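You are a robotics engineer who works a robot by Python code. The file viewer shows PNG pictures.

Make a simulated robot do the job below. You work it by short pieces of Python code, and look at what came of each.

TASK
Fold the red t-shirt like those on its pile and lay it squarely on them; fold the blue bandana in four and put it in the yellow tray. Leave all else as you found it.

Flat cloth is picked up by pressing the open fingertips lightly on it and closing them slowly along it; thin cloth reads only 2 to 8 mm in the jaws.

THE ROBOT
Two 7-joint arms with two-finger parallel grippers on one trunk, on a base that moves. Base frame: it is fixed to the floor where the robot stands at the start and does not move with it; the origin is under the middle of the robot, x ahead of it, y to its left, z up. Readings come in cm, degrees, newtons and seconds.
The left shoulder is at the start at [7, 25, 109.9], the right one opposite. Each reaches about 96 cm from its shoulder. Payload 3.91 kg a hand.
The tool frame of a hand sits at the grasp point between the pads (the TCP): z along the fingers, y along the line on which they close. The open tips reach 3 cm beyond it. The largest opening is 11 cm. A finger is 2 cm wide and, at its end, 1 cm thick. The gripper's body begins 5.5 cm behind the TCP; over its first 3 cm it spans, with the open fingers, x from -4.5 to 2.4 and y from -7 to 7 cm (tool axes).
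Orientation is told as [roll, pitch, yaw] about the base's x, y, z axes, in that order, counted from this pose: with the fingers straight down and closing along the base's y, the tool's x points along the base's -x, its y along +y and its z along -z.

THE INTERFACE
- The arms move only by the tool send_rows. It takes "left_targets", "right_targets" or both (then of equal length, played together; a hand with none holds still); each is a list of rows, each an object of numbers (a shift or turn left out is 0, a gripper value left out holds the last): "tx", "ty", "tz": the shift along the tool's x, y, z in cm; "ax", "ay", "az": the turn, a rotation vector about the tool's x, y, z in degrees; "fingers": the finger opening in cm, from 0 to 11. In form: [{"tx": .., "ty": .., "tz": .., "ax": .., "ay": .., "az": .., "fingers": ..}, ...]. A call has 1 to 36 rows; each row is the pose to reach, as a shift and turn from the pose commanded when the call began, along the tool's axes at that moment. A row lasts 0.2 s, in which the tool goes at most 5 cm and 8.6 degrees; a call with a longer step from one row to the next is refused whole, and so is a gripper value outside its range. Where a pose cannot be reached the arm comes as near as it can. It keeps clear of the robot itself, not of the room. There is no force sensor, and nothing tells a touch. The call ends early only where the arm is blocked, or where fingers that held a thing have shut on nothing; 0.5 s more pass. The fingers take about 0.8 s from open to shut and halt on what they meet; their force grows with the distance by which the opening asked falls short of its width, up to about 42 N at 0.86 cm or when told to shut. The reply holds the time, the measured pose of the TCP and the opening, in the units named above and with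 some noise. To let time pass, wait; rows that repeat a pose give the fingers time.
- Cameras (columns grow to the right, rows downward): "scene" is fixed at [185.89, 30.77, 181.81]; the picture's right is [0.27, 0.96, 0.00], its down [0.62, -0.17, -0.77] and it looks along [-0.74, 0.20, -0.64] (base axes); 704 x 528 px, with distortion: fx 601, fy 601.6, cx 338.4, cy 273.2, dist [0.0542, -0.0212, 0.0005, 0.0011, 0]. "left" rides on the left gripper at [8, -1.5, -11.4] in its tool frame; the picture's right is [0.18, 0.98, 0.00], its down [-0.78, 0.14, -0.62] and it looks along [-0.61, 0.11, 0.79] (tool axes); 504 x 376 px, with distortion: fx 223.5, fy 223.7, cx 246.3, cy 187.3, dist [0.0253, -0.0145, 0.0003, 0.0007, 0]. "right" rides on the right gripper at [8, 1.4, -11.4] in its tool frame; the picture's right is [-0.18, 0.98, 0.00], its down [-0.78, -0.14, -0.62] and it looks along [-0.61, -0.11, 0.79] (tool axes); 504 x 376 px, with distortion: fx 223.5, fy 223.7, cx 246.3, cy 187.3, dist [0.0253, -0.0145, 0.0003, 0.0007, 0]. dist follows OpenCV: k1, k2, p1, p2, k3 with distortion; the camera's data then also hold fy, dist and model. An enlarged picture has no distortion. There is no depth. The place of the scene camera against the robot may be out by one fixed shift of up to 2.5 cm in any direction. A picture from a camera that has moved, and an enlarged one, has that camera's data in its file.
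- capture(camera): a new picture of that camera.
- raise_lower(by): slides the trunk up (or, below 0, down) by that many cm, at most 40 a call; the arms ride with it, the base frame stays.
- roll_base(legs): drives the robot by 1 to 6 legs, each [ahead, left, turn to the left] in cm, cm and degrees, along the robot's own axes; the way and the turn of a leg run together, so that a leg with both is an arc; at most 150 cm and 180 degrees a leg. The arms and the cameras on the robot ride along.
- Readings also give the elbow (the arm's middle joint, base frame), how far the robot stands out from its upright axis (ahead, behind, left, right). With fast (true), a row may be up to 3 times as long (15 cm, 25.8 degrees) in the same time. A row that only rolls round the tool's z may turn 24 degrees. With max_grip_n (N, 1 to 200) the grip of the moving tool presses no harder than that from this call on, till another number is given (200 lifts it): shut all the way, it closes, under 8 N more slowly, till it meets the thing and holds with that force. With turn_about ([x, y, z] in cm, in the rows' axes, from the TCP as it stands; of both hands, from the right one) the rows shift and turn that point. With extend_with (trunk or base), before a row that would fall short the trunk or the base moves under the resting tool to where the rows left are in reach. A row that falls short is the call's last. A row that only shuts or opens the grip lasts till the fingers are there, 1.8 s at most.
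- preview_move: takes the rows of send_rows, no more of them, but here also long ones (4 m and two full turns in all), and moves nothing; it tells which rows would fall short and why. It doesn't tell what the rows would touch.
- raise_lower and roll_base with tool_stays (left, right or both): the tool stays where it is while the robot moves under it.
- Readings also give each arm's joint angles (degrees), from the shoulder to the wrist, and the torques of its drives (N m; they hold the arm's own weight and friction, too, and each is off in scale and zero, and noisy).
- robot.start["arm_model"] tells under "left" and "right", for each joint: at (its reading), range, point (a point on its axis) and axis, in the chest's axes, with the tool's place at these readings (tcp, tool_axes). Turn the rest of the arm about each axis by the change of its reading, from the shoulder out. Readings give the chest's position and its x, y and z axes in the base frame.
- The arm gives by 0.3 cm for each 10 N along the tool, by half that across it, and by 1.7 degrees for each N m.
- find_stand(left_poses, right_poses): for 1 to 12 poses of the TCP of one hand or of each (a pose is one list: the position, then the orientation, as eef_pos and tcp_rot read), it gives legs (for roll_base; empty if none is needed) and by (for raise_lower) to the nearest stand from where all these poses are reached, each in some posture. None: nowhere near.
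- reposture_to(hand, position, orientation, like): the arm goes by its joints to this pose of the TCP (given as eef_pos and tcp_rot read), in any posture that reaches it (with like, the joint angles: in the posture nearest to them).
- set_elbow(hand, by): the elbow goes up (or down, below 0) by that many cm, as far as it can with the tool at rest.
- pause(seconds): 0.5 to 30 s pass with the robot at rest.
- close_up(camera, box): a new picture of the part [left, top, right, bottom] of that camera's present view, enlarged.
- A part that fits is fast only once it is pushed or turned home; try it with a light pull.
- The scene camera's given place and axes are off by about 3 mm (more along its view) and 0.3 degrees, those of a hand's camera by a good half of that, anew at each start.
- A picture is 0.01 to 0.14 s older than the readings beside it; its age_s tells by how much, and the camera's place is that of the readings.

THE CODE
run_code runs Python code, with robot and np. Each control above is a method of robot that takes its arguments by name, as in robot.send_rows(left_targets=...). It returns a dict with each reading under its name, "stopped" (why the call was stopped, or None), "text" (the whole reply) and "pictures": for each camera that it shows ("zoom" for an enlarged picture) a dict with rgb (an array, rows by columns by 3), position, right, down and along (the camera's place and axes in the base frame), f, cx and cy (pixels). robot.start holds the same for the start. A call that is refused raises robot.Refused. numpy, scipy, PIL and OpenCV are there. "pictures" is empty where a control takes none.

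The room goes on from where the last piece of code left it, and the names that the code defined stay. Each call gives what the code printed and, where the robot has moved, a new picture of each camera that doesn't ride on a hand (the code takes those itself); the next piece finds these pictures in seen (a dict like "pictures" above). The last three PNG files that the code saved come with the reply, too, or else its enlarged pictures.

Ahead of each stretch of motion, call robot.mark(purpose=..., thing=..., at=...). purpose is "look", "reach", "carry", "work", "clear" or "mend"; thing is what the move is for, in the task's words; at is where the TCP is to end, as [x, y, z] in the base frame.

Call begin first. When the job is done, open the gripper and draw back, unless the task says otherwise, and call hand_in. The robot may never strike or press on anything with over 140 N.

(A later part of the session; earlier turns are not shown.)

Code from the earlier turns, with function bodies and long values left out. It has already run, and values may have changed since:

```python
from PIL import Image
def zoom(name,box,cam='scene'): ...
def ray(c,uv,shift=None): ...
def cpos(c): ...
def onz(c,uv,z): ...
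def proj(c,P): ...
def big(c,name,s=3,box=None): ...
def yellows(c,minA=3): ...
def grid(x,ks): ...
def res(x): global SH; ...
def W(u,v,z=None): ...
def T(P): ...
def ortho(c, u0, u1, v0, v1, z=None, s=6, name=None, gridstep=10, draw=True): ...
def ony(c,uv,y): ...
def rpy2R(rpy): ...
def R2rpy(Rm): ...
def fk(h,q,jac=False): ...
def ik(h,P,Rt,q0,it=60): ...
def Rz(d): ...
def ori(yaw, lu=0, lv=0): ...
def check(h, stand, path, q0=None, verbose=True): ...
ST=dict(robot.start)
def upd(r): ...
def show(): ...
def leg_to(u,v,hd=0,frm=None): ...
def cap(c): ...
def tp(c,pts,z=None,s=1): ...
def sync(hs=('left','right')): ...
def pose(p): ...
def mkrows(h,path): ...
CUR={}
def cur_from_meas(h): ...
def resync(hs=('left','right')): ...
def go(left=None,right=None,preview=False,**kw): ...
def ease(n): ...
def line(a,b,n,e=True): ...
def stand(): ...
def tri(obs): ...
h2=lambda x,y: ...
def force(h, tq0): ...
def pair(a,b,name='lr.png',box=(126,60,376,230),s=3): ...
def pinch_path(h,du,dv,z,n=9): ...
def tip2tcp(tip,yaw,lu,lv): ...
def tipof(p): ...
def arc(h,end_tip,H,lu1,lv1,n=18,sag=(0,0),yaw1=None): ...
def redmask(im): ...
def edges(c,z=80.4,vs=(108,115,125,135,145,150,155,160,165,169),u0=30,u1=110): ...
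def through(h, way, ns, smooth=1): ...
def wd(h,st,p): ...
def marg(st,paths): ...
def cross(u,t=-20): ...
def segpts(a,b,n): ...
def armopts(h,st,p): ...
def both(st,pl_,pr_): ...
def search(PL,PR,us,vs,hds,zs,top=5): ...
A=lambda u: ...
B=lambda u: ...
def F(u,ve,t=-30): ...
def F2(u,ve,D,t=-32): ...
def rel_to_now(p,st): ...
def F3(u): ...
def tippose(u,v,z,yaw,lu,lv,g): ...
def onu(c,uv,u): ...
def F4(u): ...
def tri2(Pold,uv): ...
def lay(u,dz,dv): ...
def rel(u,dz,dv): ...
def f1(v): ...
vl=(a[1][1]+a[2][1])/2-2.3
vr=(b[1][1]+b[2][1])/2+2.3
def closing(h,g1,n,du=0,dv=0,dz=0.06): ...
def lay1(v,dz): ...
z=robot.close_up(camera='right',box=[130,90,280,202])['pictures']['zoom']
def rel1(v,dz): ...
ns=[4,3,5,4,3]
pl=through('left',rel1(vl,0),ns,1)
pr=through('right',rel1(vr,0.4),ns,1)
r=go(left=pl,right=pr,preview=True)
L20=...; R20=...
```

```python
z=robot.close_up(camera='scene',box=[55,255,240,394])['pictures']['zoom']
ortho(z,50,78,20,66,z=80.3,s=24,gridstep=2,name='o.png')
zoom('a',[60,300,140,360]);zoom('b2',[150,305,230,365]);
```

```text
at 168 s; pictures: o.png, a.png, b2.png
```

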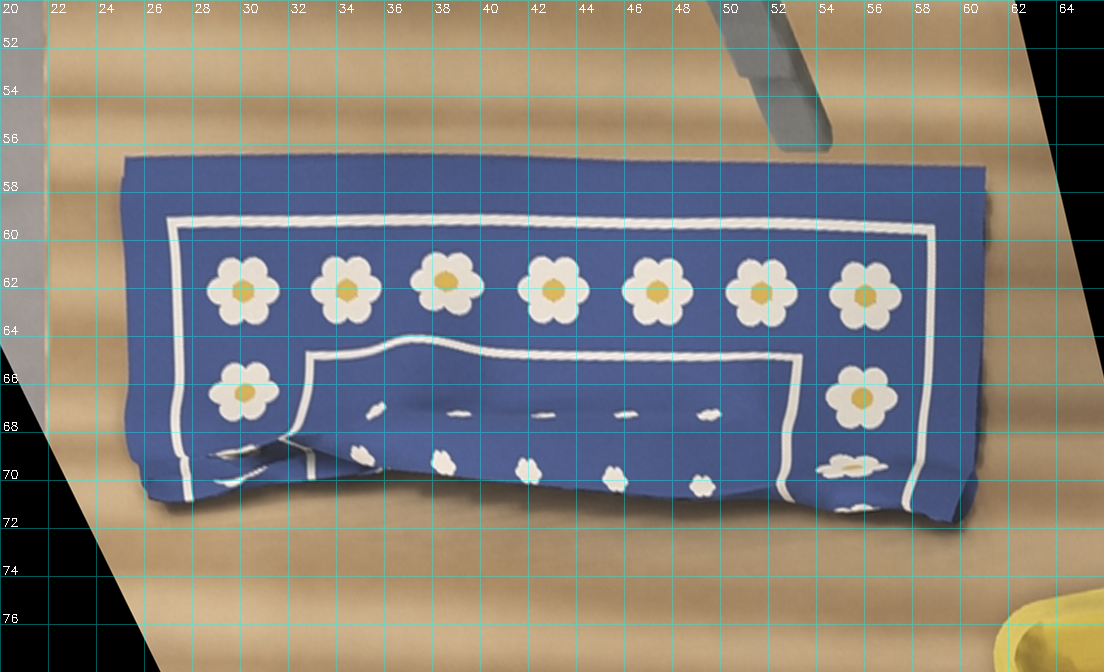

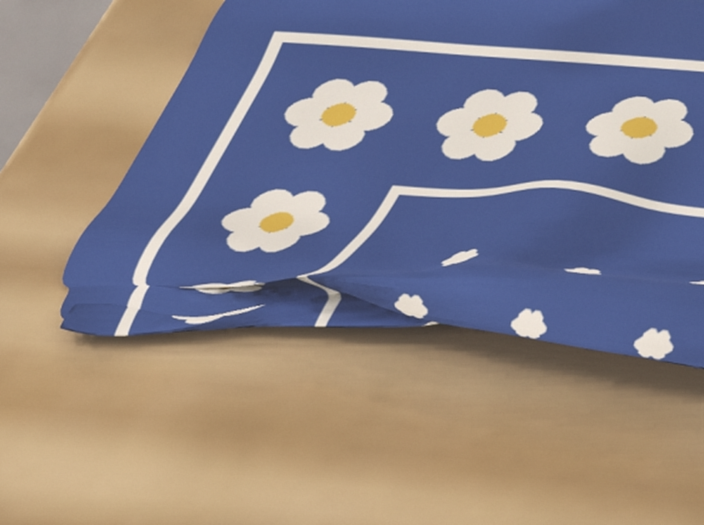

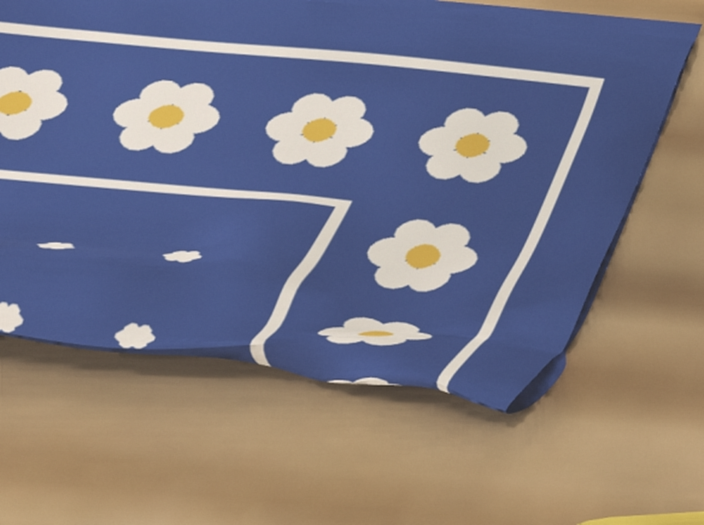

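```python
a=tp(L20,[(590,207),(578,232),(325,131),(560,182)],z=80.7,s=2); b=tp(R20,[(586,211),(581,187),(548,200),(356,273)],z=81.0,s=2); print(a,b)
cl=(a[1][0]-0.1,59.0); cr=(b[1][0]-0.1,27.4); print(cl,cr)
robot.mark(purpose='mend',thing='blue bandana',at=W(cl[0]+5,cl[1],83).tolist())
go(left=line(CUR['left'],[*cl,84.6,-90,0,0,0],6),right=line(CUR['right'],[*cr,85,-90,0,0,0],6))
TQ={h:list(ST[h+'_joint torques']) for h in('left','right')}
pair(cap('left'),cap('right'))
```

```text
[[71.8, 59.8], [71.5, 58.3], [56.8, 61.1], [69.7, 60.9]] [[71.3, 26.5], [71.1, 27.8], [69.2, 27.5], [56.8, 25.2]]
(71.4, 59.0) (71.0, 27.4)
left off [ 0.11  0.09 -0.08] grip 0.0
right off [ 0.04  0.18 -0.14] grip 0.0
at 169 s; pictures: scene, lr.png
```

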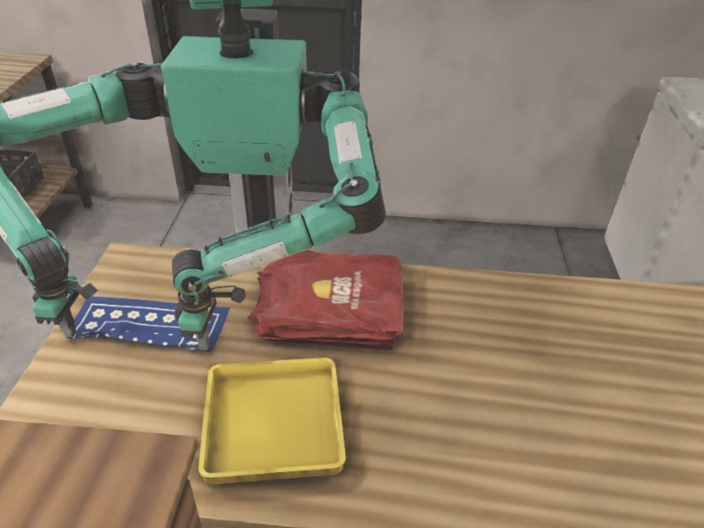

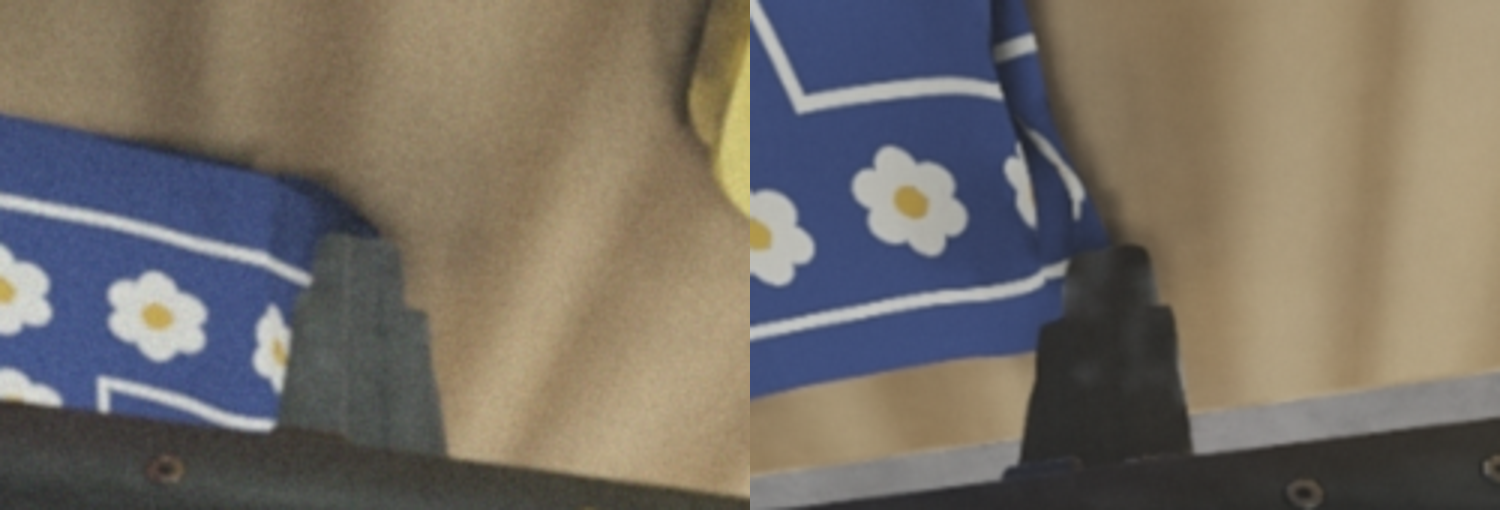

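```python
cl=(cl[0]+0.25,cl[1])
go(left=line(CUR['left'],[*cl,82.98,-90,0,0,0],3),right=line(CUR['right'],[*cr,83.36,-90,0,0,0],3))
for h in('left','right'): print(force(h,TQ[h]))
go(left=line(CUR['left'],[cl[0]+4.6,cl[1]-0.3,82.98,-90,0,0,0],8),right=line(CUR['right'],[cl[0]+4.5,cr[1]-0.7,83.36,-90,0,0,0],8))
for h in('left','right'): print(force(h,TQ[h]))
z=robot.close_up(camera='scene',box=[45,255,240,401])['pictures']['zoom']
ortho(z,50,82,20,66,z=80.3,s=24,gridstep=2,name='o.png')
pair(cap('left'),cap('right'))
```

```text
left off [-0.    0.09  0.01] grip 0.0
right off [0.04 0.06 0.01] grip 0.0
[-1.6  0.9  1.5]
[-1.8 -0.3  5.5]
left off [ 0.02  0.1  -0.01] grip 0.0
right off [-0.03  0.12  0.01] grip 0.0
[-1.  -0.1 -0.1]
[-3.1 -0.1  5.4]
at 172 s; pictures: scene, o.png, lr.png
```

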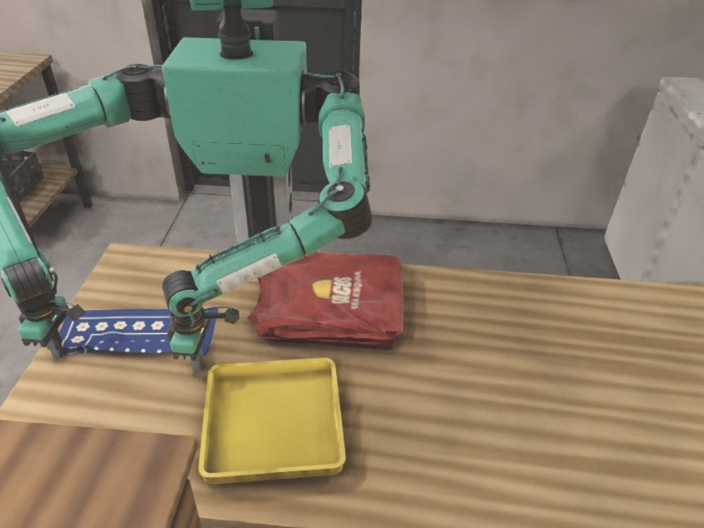

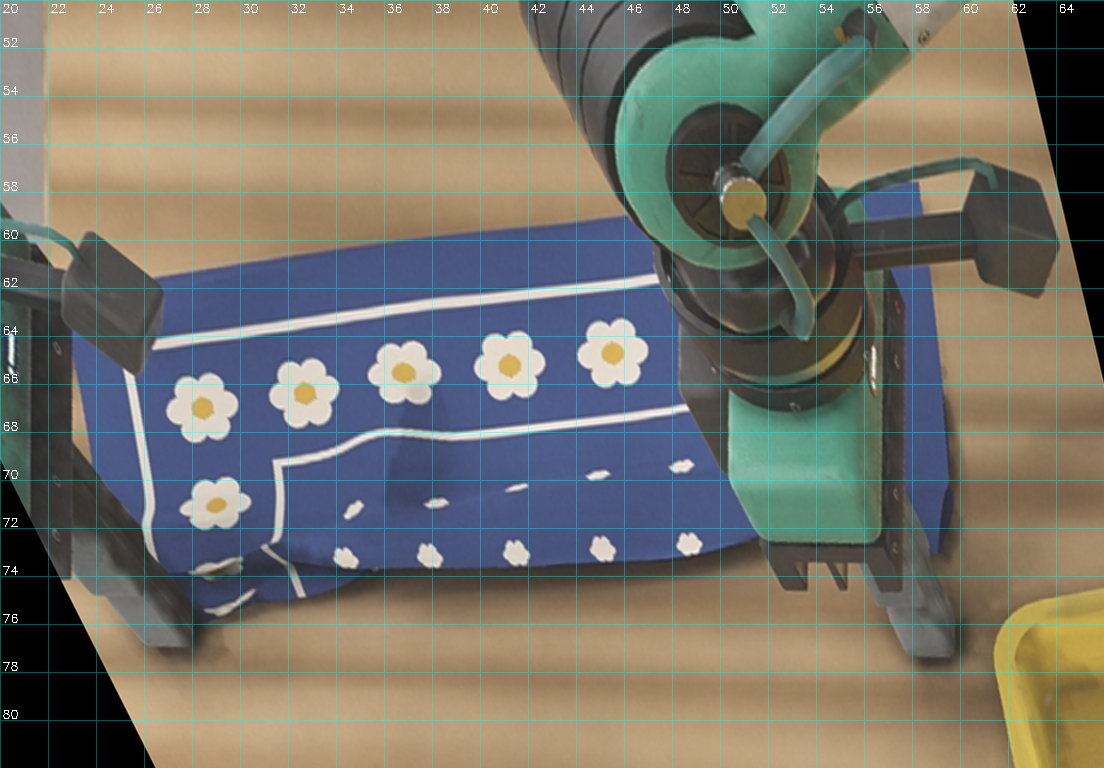

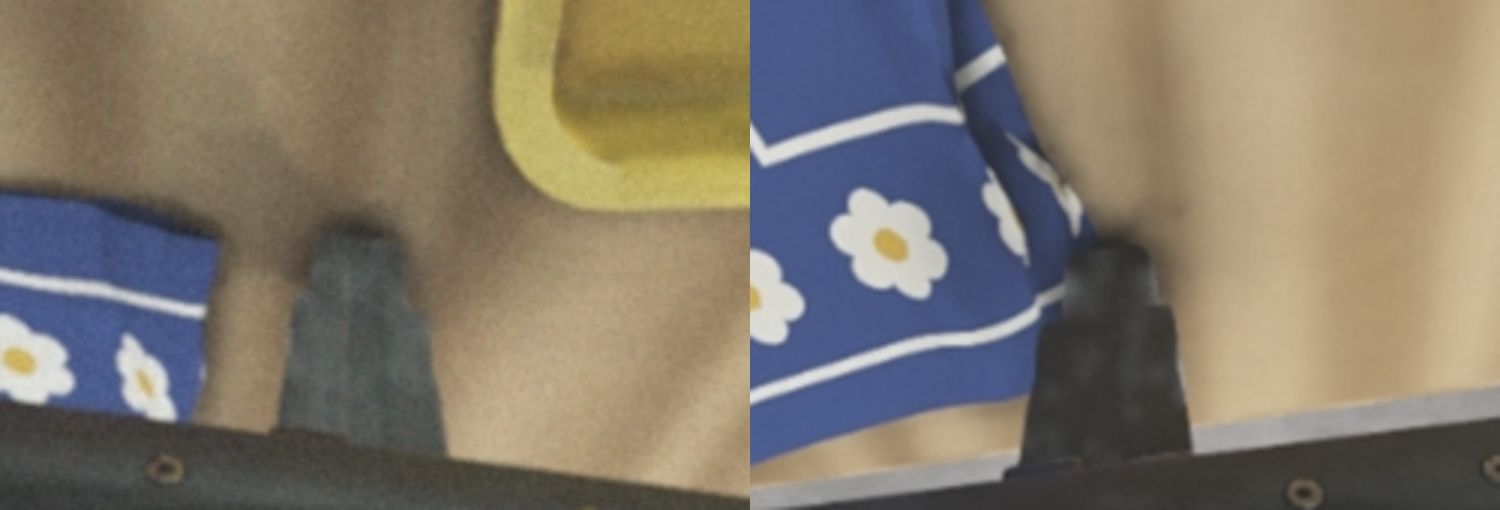

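```python
L21=cap('left');R21=cap('right')
z=robot.close_up(camera='left',box=[110,90,250,195])['pictures']['zoom'];Image.fromarray(z['rgb']).save('l.png')
z=robot.close_up(camera='right',box=[130,0,310,190])['pictures']['zoom'];Image.fromarray(z['rgb']).save('r.png')
zoom('a',[55,315,175,375]);
print(tp(L21,[(198,140),(195,165),(140,127),(10,100)],z=80.5),tp(R21,[(205,60),(222,95),(245,140),(195,0)],z=80.8))
```

```text
[[72.9, 59.5], [72.8, 57.4], [69.2, 59.7], [61.7, 60.1]] [[75.0, 33.2], [75.5, 31.3], [76.3, 28.2], [75.3, 35.7]]
at 172 s; pictures: l.png, r.png, a.png
```

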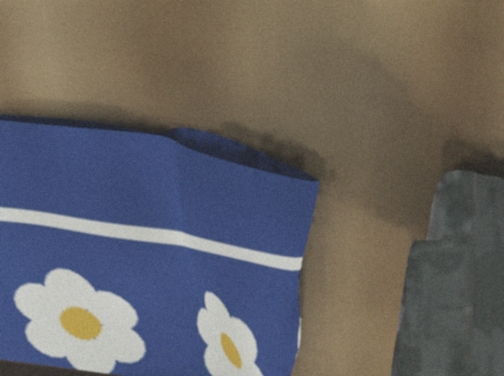

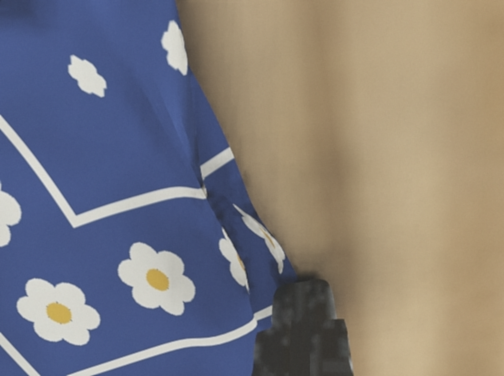

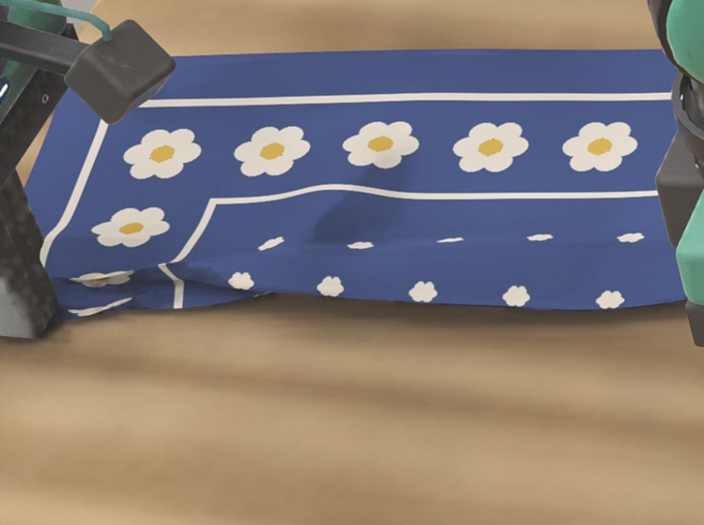

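```python
def hop(h,p,zup,n=5):
    a=CUR[h].copy();p=np.array(p,float); out=[]
    for s in np.arange(1,n+1)/n:
        k=np.clip((s-0.15)/0.6,0,1); q=a+(p-a)*k; q[2]=a[2]+(p[2]-a[2])*s+zup*np.sin(np.pi*s)**0.6 if s<1 else p[2]; out.append(q)
    return out
robot.mark(purpose='mend',thing='blue bandana',at=W(71.6,57.2,83).tolist())
go(left=hop('left',[70.0,57.0,84.2,-83,0,0,3.6],1.6,6),right=hop('right',[73.4,26.6,84.5,-83,0,0,3.6],1.6,6))
TQ={h:list(ST[h+'_joint torques']) for h in('left','right')}
go(left=line(CUR['left'],[70.0,57.0,82.75,-83,0,0,3.6],3),right=line(CUR['right'],[73.4,26.6,83.25,-83,0,0,3.6],3))
for h in('left','right'): print(force(h,TQ[h]))
pair(cap('left'),cap('right'))
```

```text
left off [ 0.02  0.13 -0.05] grip 3.6
right off [-0.04  0.11 -0.07] grip 3.62
left off [0.   0.11 0.21] grip 3.6
right off [0.03 0.07 0.09] grip 3.62
[-1.2  1.4  7.1]
[ 0.2 -0.9  4.4]
at 175 s; pictures: scene, lr.png
```

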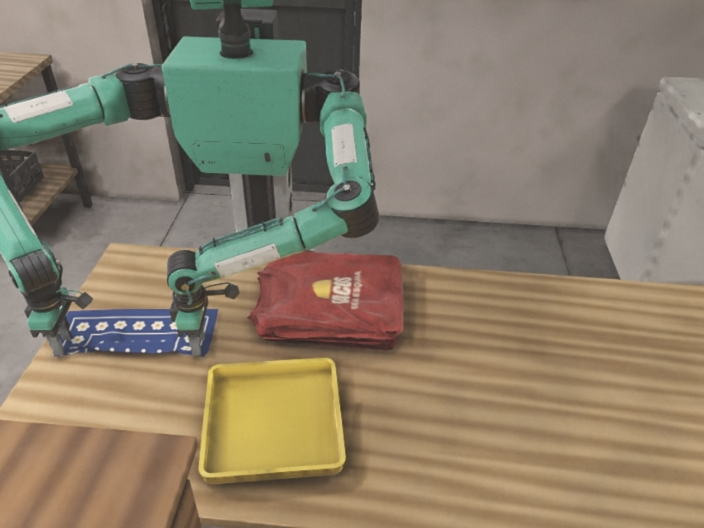

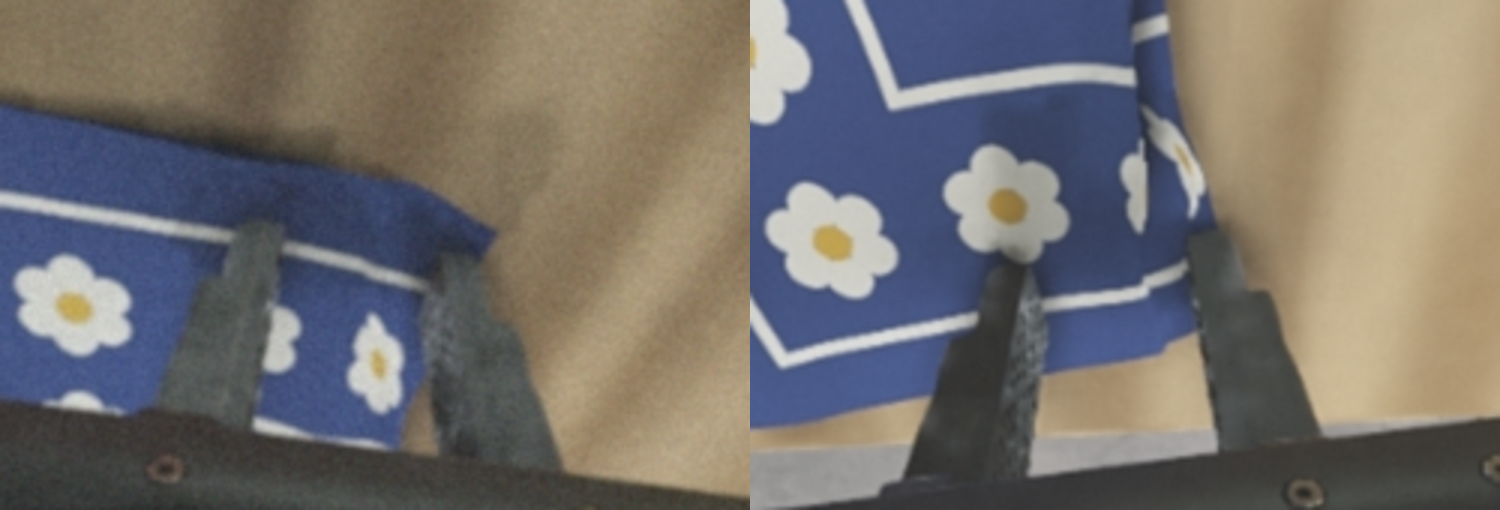

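```python
a=CUR['right'].copy();a[2]=83.18
go(left=line(CUR['left'],[71.7,57.3,82.78,-83,0,0,7.0],8,e=False),right=line(a,[75.1,26.7,83.18,-83,0,0,7.0],8,e=False))
z=robot.close_up(camera='scene',box=[45,255,240,401])['pictures']['zoom']
ortho(z,50,82,20,66,z=80.3,s=24,gridstep=2,name='o.png')
pair(cap('left'),cap('right'))
```

```text
left off [0.01 0.03 0.14] grip 7.02
right off [-0.01  0.08  0.14] grip 6.97
at 178 s; pictures: scene, o.png, lr.png
```

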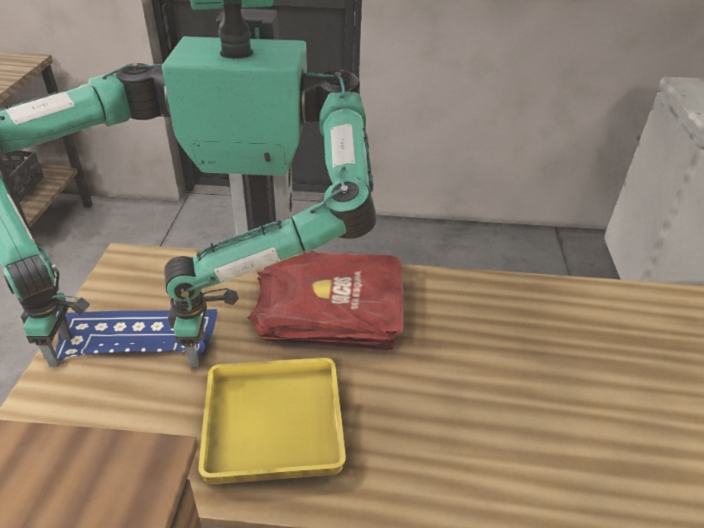

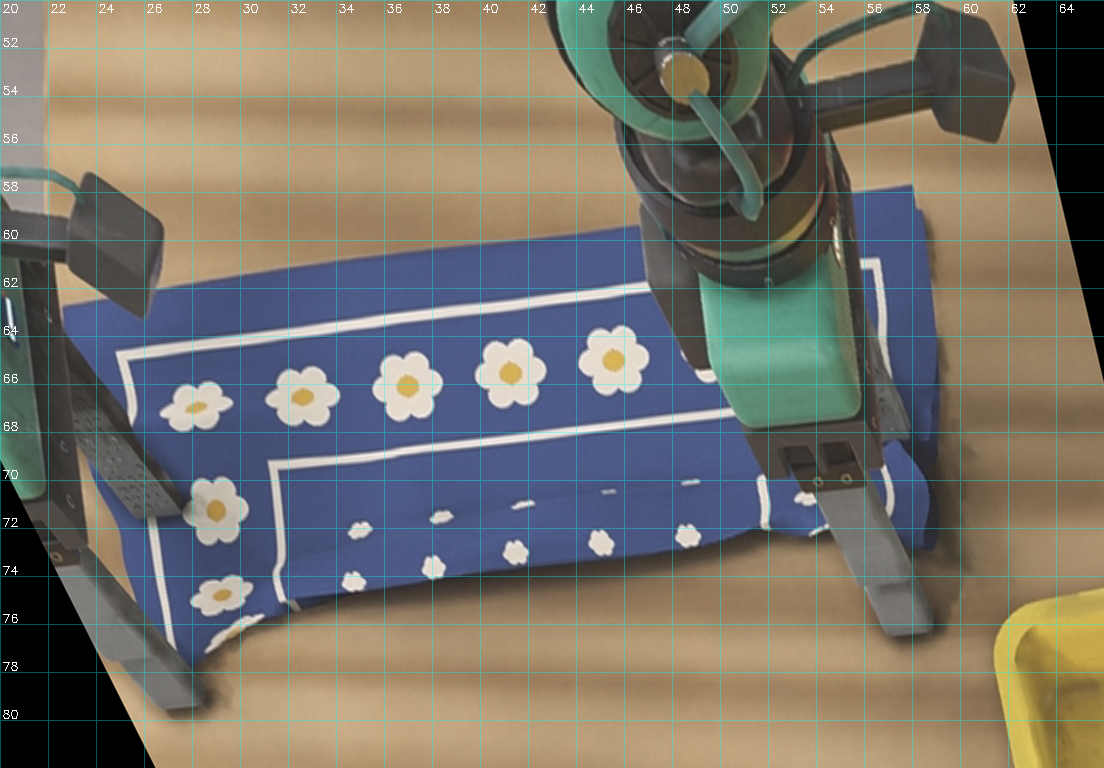

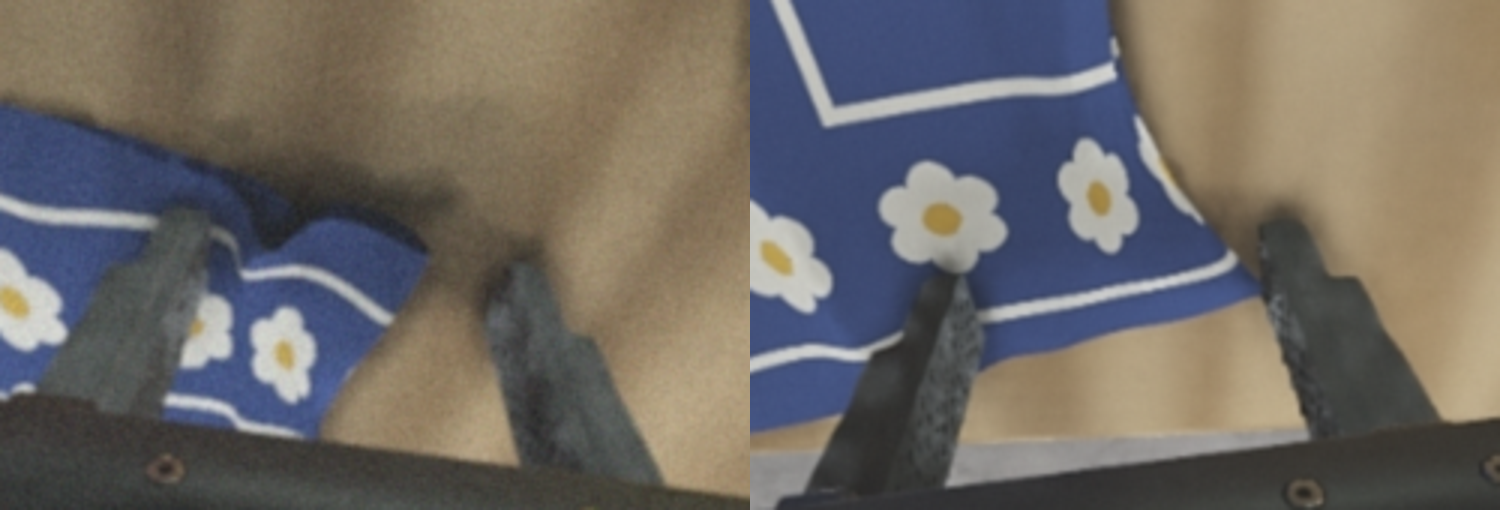

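```python
L22=cap('left');R22=cap('right');big(L22,'l.png',2);big(R22,'r.png',2)
zs=zoom('a',[45,300,225,390])
```

```text
at 178 s; pictures: l.png, r.png, a.png
```

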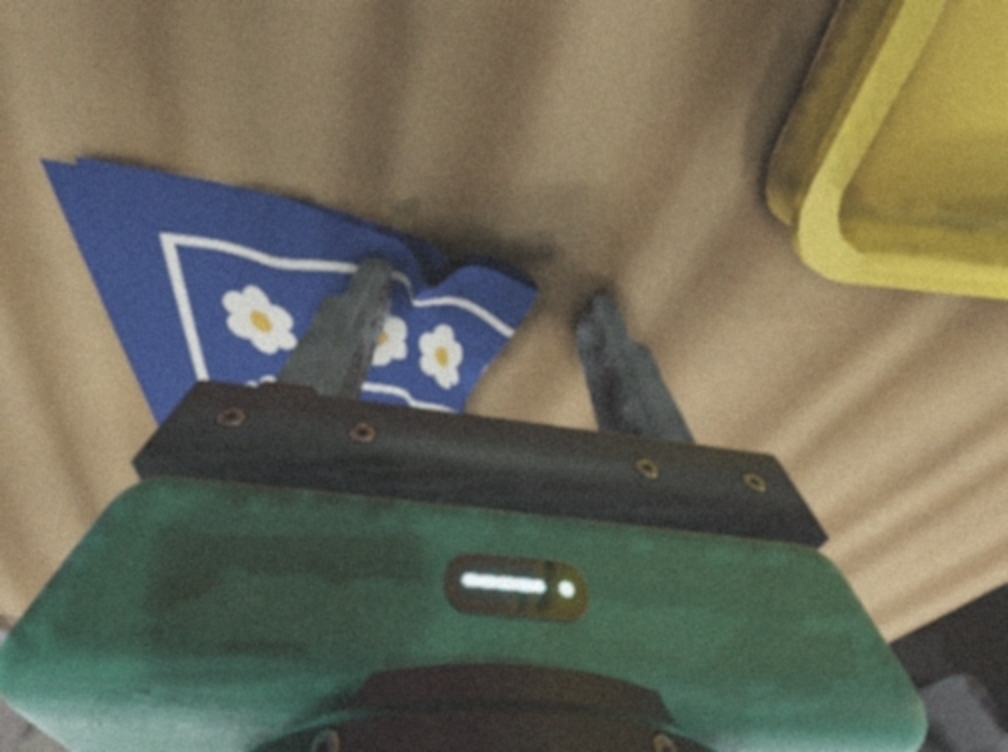

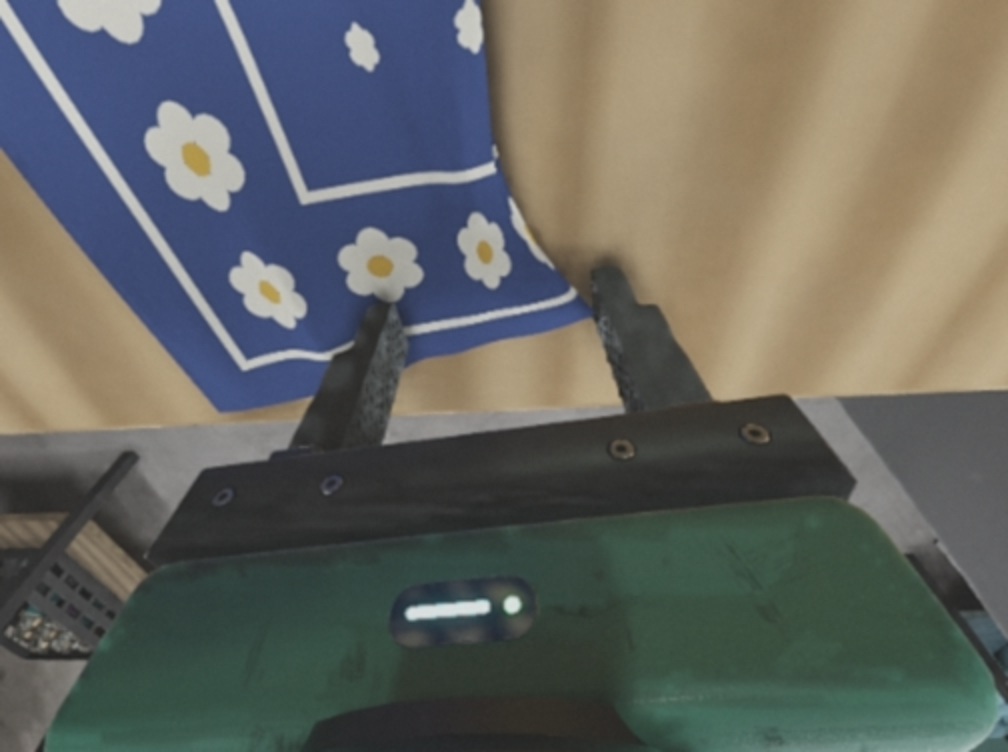

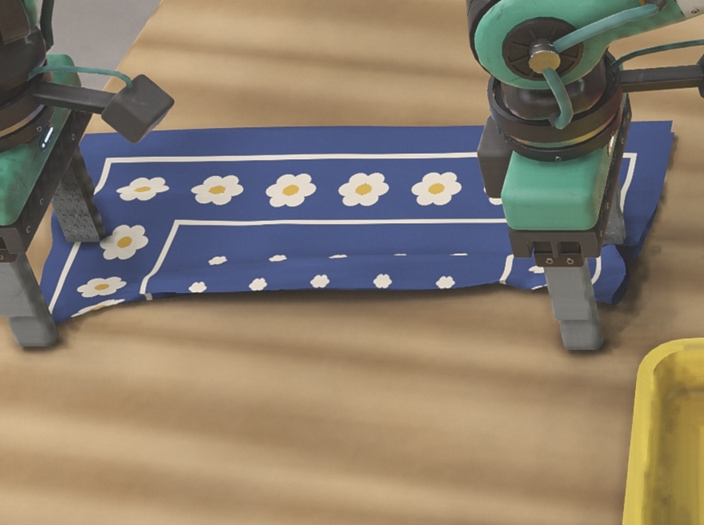

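```python
P={}
for n,r_,s_ in(('d-13',(268,290),(143,189)),('d-8.7',(380,265),(124,242)),('d-4.4',(485,251),(101,287)),('inner corner -10.3',(306,199),(177,222)),('dot-6.5',(362,47),(218,261)),('dot-3.25',(470,24),(198,287)),('d-13b',(196,158),(218,190)),('outer corner -16',(245,367),(108,159))):
    P[n]=tri([(R22,h2(*r_)),(zs,s_)]); print(n,P[n])
d=lambda a,b:round(float(np.linalg.norm(P[a][0]-P[b][0])),2)
print(d('d-13','d-8.7'),d('d-8.7','d-4.4'),d('dot-6.5','dot-3.25'),d('d-13','d-13b'))
```

```text
d-13 (array([67.25, 28.22, 80.51]), [0.16, 0.16])
d-8.7 (array([71.32, 28.85, 80.31]), [0.15, 0.15])
d-4.4 (array([74.95, 29.2 , 80.44]), [0.14, 0.14])
inner corner -10.3 (array([69.28, 31.06, 80.03]), [0.21, 0.21])
dot-6.5 (array([71.99, 34.75, 79.96]), [0.17, 0.17])
dot-3.25 (array([74.95, 35.07, 81.  ]), [0.18, 0.18])
d-13b (array([66.14, 32.26, 79.68]), [0.14, 0.14])
outer corner -16 (array([66.34, 26.09, 82.02]), [0.15, 0.15])
4.12 3.65 3.15 4.27
at 178 s; pictures: none, as the robot has not moved
```

```python
robot.mark(purpose='reach',thing='blue bandana',at=W(61.5,41,83).tolist())
pl=through('left',[[71.7,57.3,83,-83,0,0,7],[56,44,91,7,4,0,5]],[2,13]); pr=through('right',[[75.1,26.7,83.4,-83,0,0,7],[76,39,91,-173,-4,0,5]],[2,13])
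r=go(left=pl,right=pr,preview=True)
if 'every row' in r['text']:
    go(left=pl,right=pr); show()
    L23=cap('left');R23=cap('right');big(L23,'l.png',2);big(R23,'r.png',2)
    zs=zoom('a',[45,270,235,400])
```

```text
every row is in reach
left off [ 0.    0.12 -0.08] grip 5.17
right off [-0.01  0.13 -0.05] grip 4.9
left uvz [55.79 44.12 93.91] rpy [-0.5 -4.   7. ] grip 5.17 q [87.6, -2.9, -95.7, 98.6, 82.5, -85.4, 106.0]
right uvz [76.2  39.13 93.94] rpy [  -0.6   -3.9 -172.9] grip 4.9 q [97.4, 38.0, -108.6, 90.0, -81.0, 78.2, 45.6]
base [11.8 57.5] 3.0 chest z 118.36 t 181.2
at 181 s; pictures: scene, l.png, r.png, a.png
```

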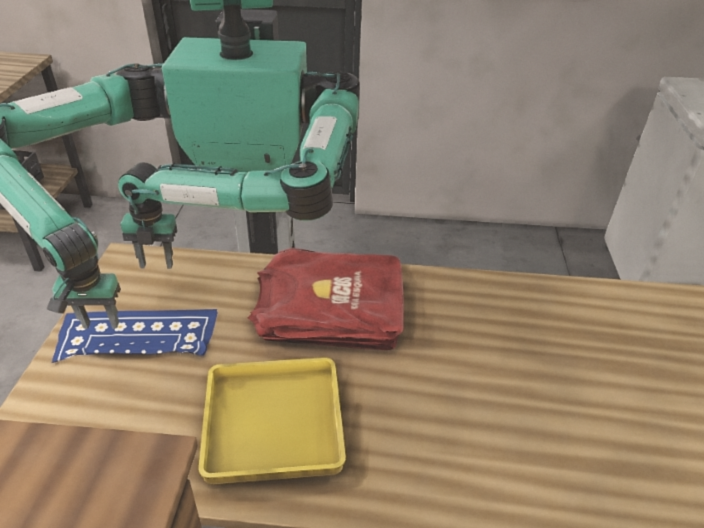

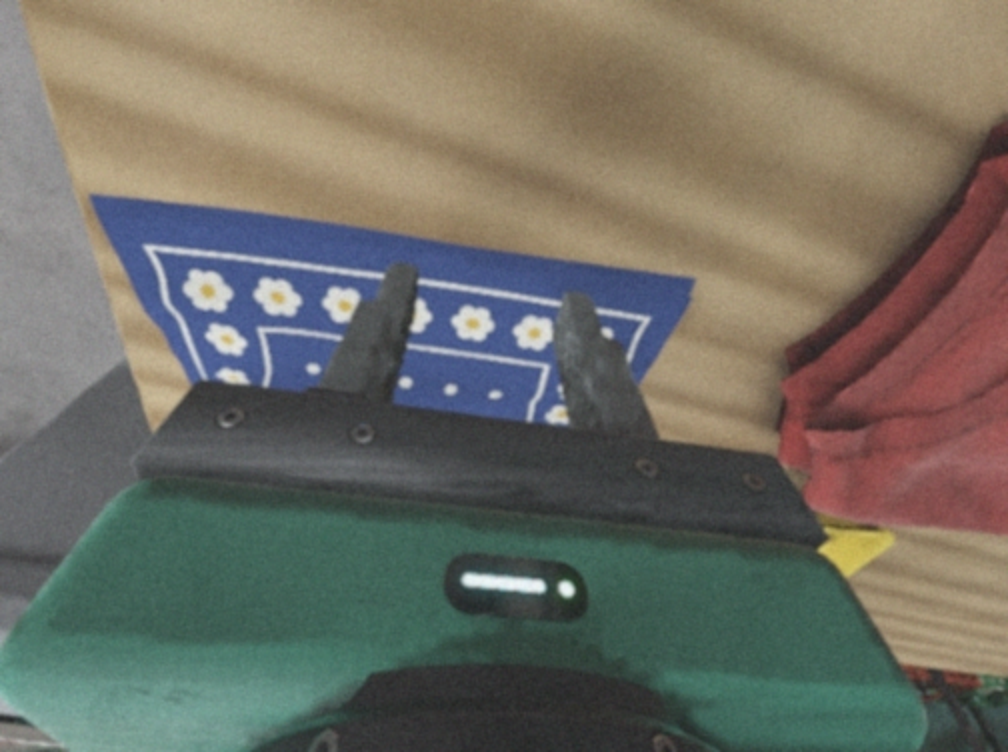

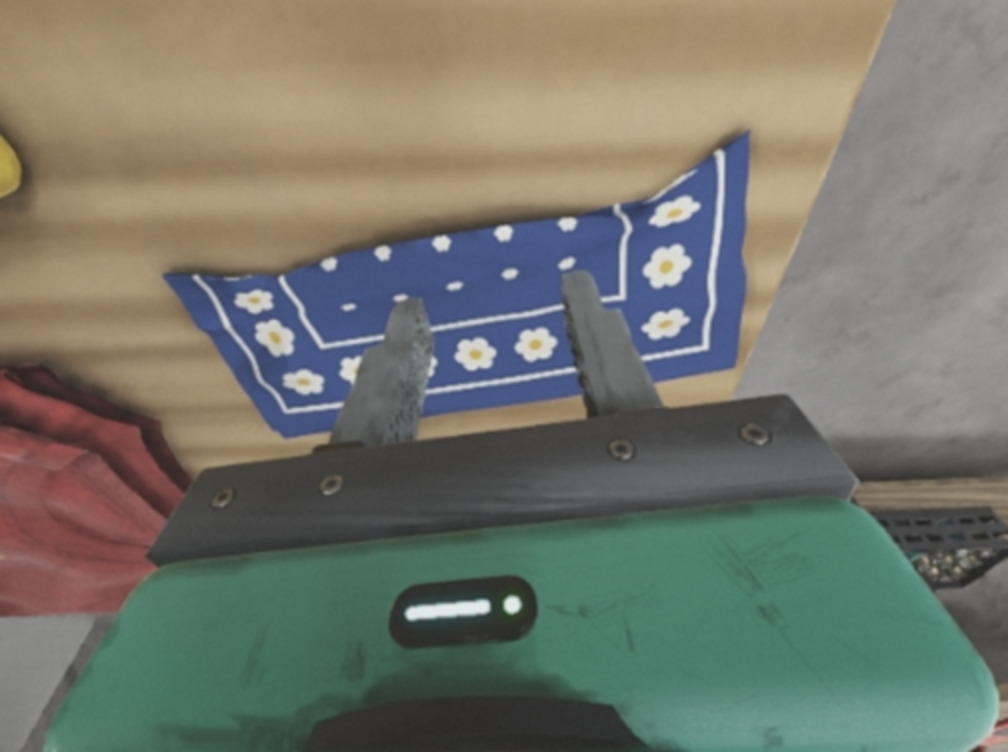

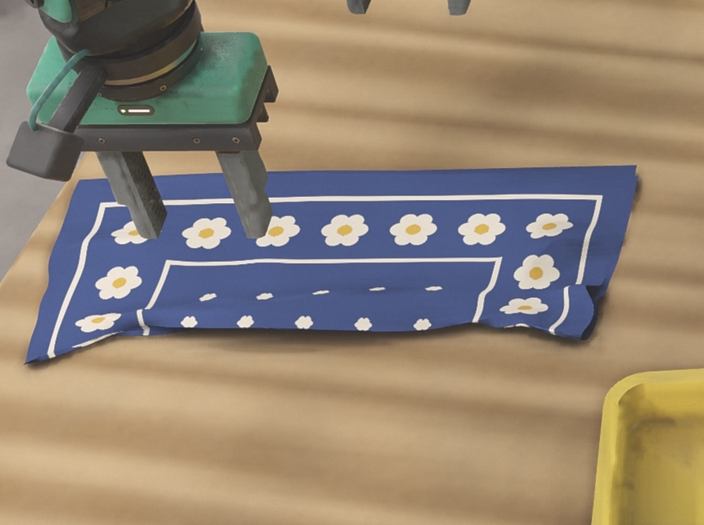

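```python
for n,o in(('crest dot mid',[(R23,h2(442,243)),(zs,(304,323))]),('dot -6.5 mid',[(R23,h2(455,286)),(zs,(321,292)),(L23,h2(405,383))]),('daisy mid',[(R23,h2(475,354)),(zs,(344,230))]),
  ('free corner R',[(R23,h2(735,368)),(zs,(78,180)),(L23,h2(90,195))]),('free corner L',[(R23,h2(284,438)),(zs,(637,166)),(L23,h2(695,279))]),
  ('line corner R',[(R23,h2(708,347)),(zs,(103,205)),(L23,h2(147,246))]),('line corner L',[(R23,h2(284,411)),(zs,(600,198)),(L23,h2(647,318))]),
  ('crease corner R',[(R23,h2(749,131)),(zs,(24,363))]),('crease corner L',[(R23,h2(164,274)),(zs,(587,339))]),('inner L',[(R23,h2(323,347)),(zs,(499,260)),(L23,h2(546,366))]),('inner R',[(R23,h2(623,297)),(zs,(168,263)),(L23,h2(261,329))])):
    print(n,tri(o))
a=ortho(R23,52,84,18,66,z=80.4,s=20,gridstep=2);b=ortho(L23,52,84,18,66,z=80.2,s=20,gridstep=2)
Image.fromarray(np.vstack([a,b])).save('o.png')
z=robot.close_up(camera='left',box=[250,100,400,212])['pictures']['zoom'];Image.fromarray(z['rgb']).save('l.png')
z=robot.close_up(camera='right',box=[70,90,240,218])['pictures']['zoom'];Image.fromarray(z['rgb']).save('r.png')
```

```text
crest dot mid (array([74.  , 42.15, 80.97]), [0.06, 0.06])
dot -6.5 mid (array([70.94, 41.75, 80.45]), [0.09, 0.14, 0.19])
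daisy mid (array([65.09, 41.06, 79.94]), [0.09, 0.09])
free corner R (array([62.85, 22.5 , 80.13]), [0.12, 0.06, 0.17])
free corner L (array([57.19, 57.64, 79.87]), [0.39, 0.27, 0.45])
line corner R (array([65.05, 25.12, 80.31]), [0.18, 0.06, 0.12])
line corner L (array([60.59, 56.22, 80.1 ]), [0.4, 0.22, 0.44])
crease corner R (array([78.59, 26.64, 80.55]), [0.01, 0.01])
crease corner L (array([72.75, 59.12, 80.39]), [0.16, 0.16])
inner L (array([66.54, 51.41, 79.97]), [0.3, 0.24, 0.35])
inner R (array([69.37, 31.36, 80.19]), [0.09, 0.05, 0.05])
at 181 s; pictures: o.png, l.png, r.png
```

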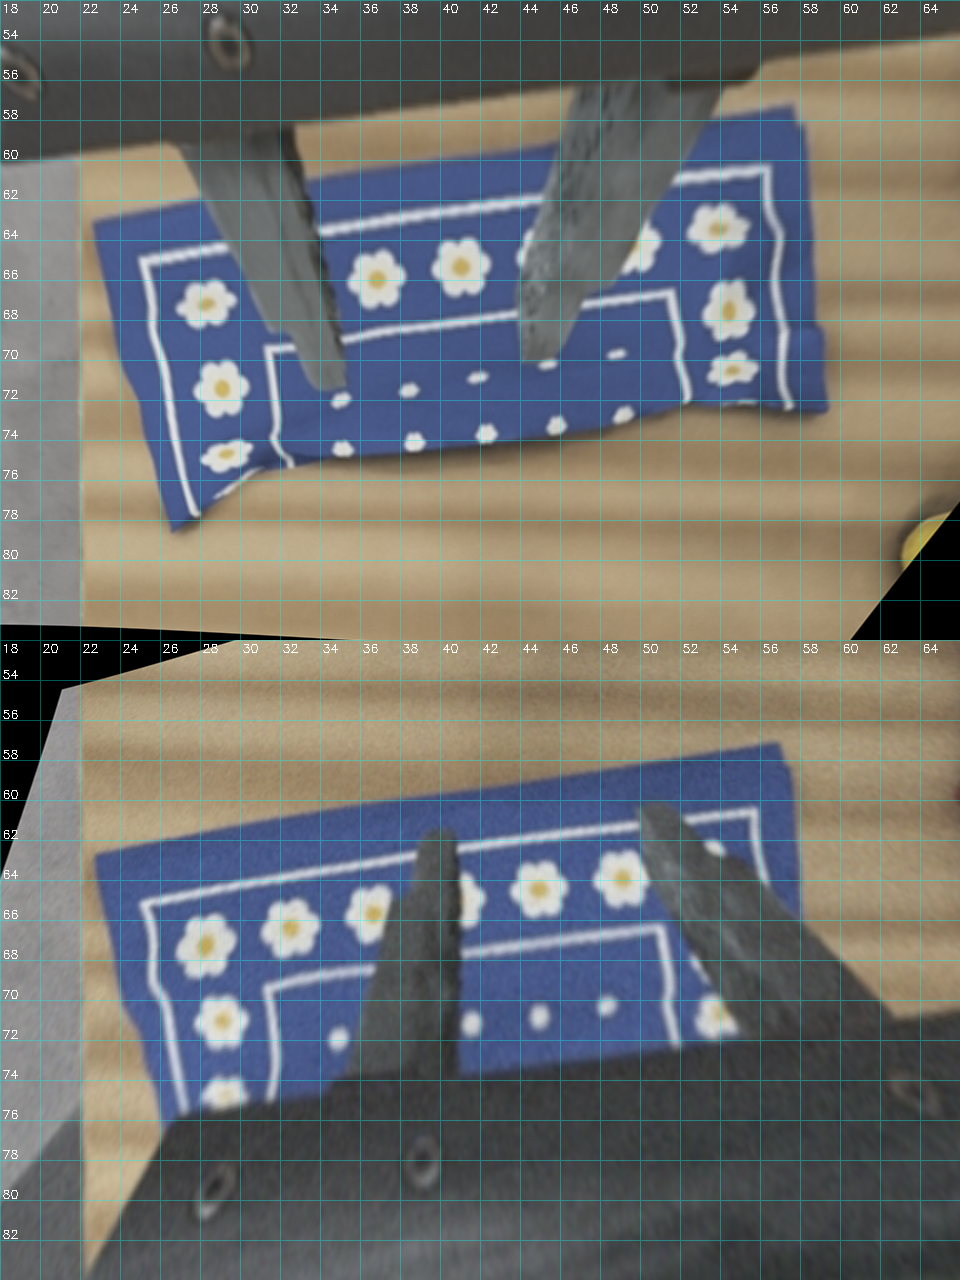

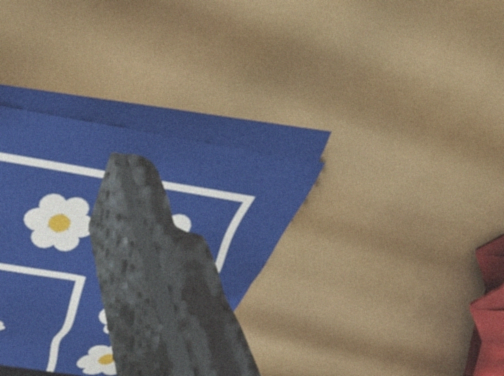

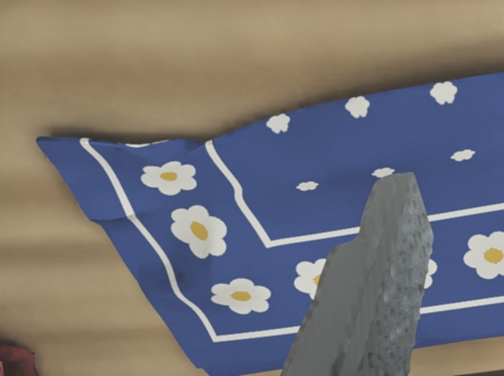

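```python
def tilted(u,v,z,yaw,t,g,lean=0,ax=7.0):
    # t: fingers point toward +u' by t degrees; lean: toward +v'; u',v' are turned by ax from u,v
    c,s=np.cos(np.radians(ax)),np.sin(np.radians(ax))
    return tippose(u,v,z,yaw,t*c-lean*s,t*s+lean*c,g)
for t in(0,4,7):
    pl=line(CUR['left'],tilted(61.9,40.45,81.3,7,t,4.6),6); pr=line(CUR['right'],tilted(72.7,42.15,82.4,-173,-t,4.6),6)
    print(t);r=go(left=pl,right=pr,preview=True)
```

```text
0
every row is in reach
4
every row is in reach
7
every row is in reach
at 181 s; pictures: scene
```

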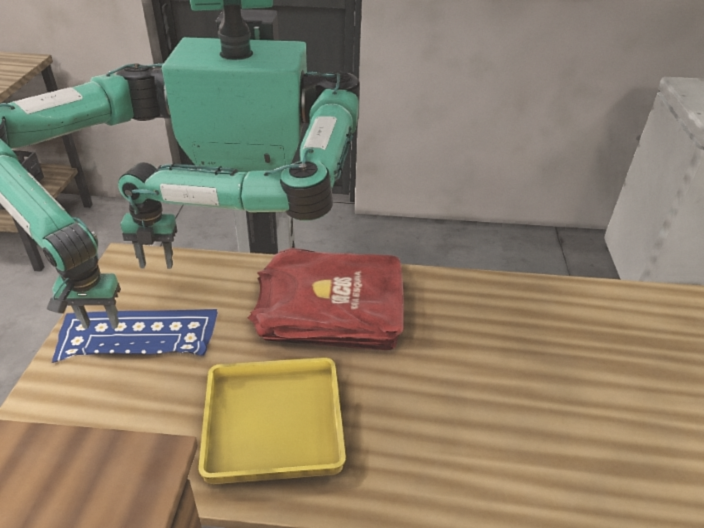

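```python
NL=(61.9,40.45);NR=(72.7,42.15)
go(left=line(CUR['left'],tilted(*NL,81.4,7,6,4.6),7),right=line(CUR['right'],tilted(*NR,82.0,-173,-6,4.6),7))
TQ={h:list(ST[h+'_joint torques']) for h in('left','right')}
go(left=line(CUR['left'],tilted(*NL,79.92,7,6,4.6),3),right=line(CUR['right'],tilted(*NR,80.4,-173,-6,4.6),3))
for h in('left','right'): print(force(h,TQ[h]))
show()
zoom('a',[45,220,235,380]);pair(cap('left'),cap('right'))
```

```text
left off [ 0.02  0.09 -0.12] grip 4.57
right off [ 0.03  0.09 -0.09] grip 4.59
left off [0.03 0.11 0.15] grip 4.57
right off [0.02 0.1  0.05] grip 4.59
[-0.1  2.4  6.7]
[1.9 0.5 0.7]
left uvz [61.62 40.53 83.05] rpy [ 0.2 -5.8  6.9] grip 4.57 q [79.4, -9.7, -103.2, 79.6, 75.4, -77.8, 96.7]
right uvz [73.03 42.29 83.43] rpy [  -0.3   -6.2 -172.9] grip 4.59 q [88.3, 33.7, -111.3, 89.6, -86.2, 71.3, 50.5]
base [11.8 57.5] 3.0 chest z 118.39 t 184.1
at 184 s; pictures: scene, a.png, lr.png
```

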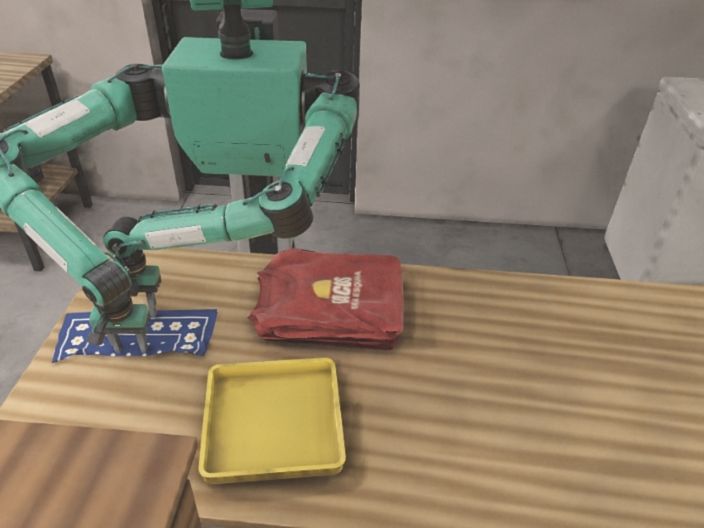

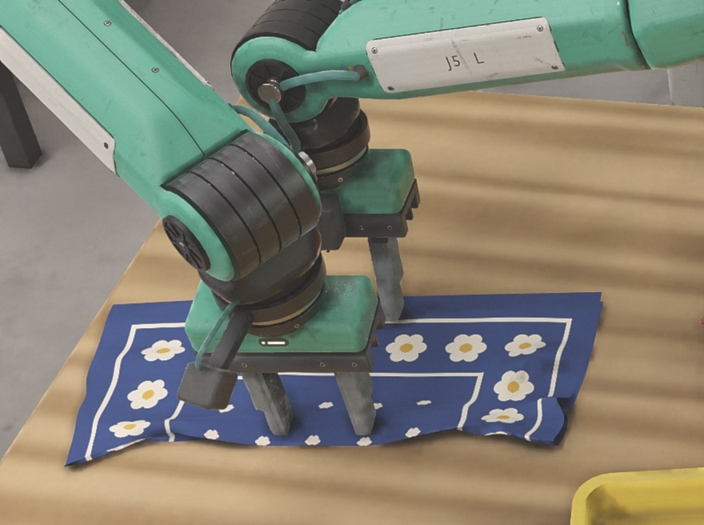

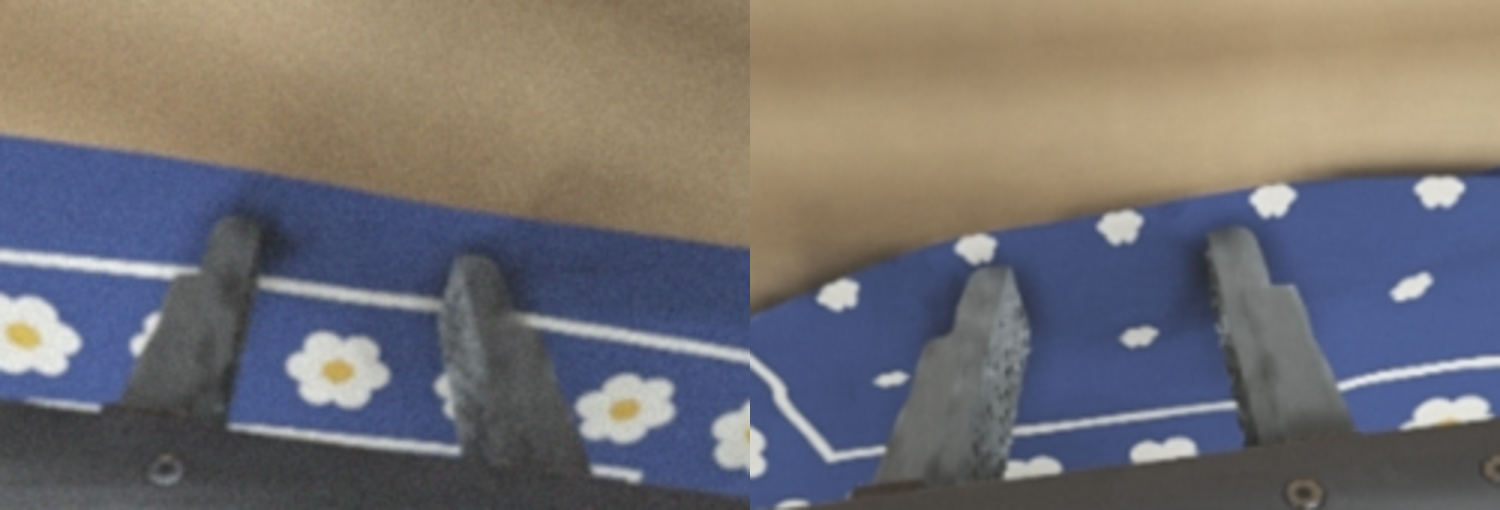

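```python
CUR['right'][2]-=0.15
go(left=closing('left',2.8,5),right=closing('right',2.8,5))
for h in('left','right'): print(force(h,TQ[h]))
zoom('a',[45,280,235,380]);pair(cap('left'),cap('right'))
```

```text
left off [-0.01  0.1   0.15] grip 2.81
right off [0.04 0.14 0.18] grip 2.82
[-1.5  2.3  5.9]
[ 1.4 -0.9  4.7]
at 191 s; pictures: scene, a.png, lr.png
```

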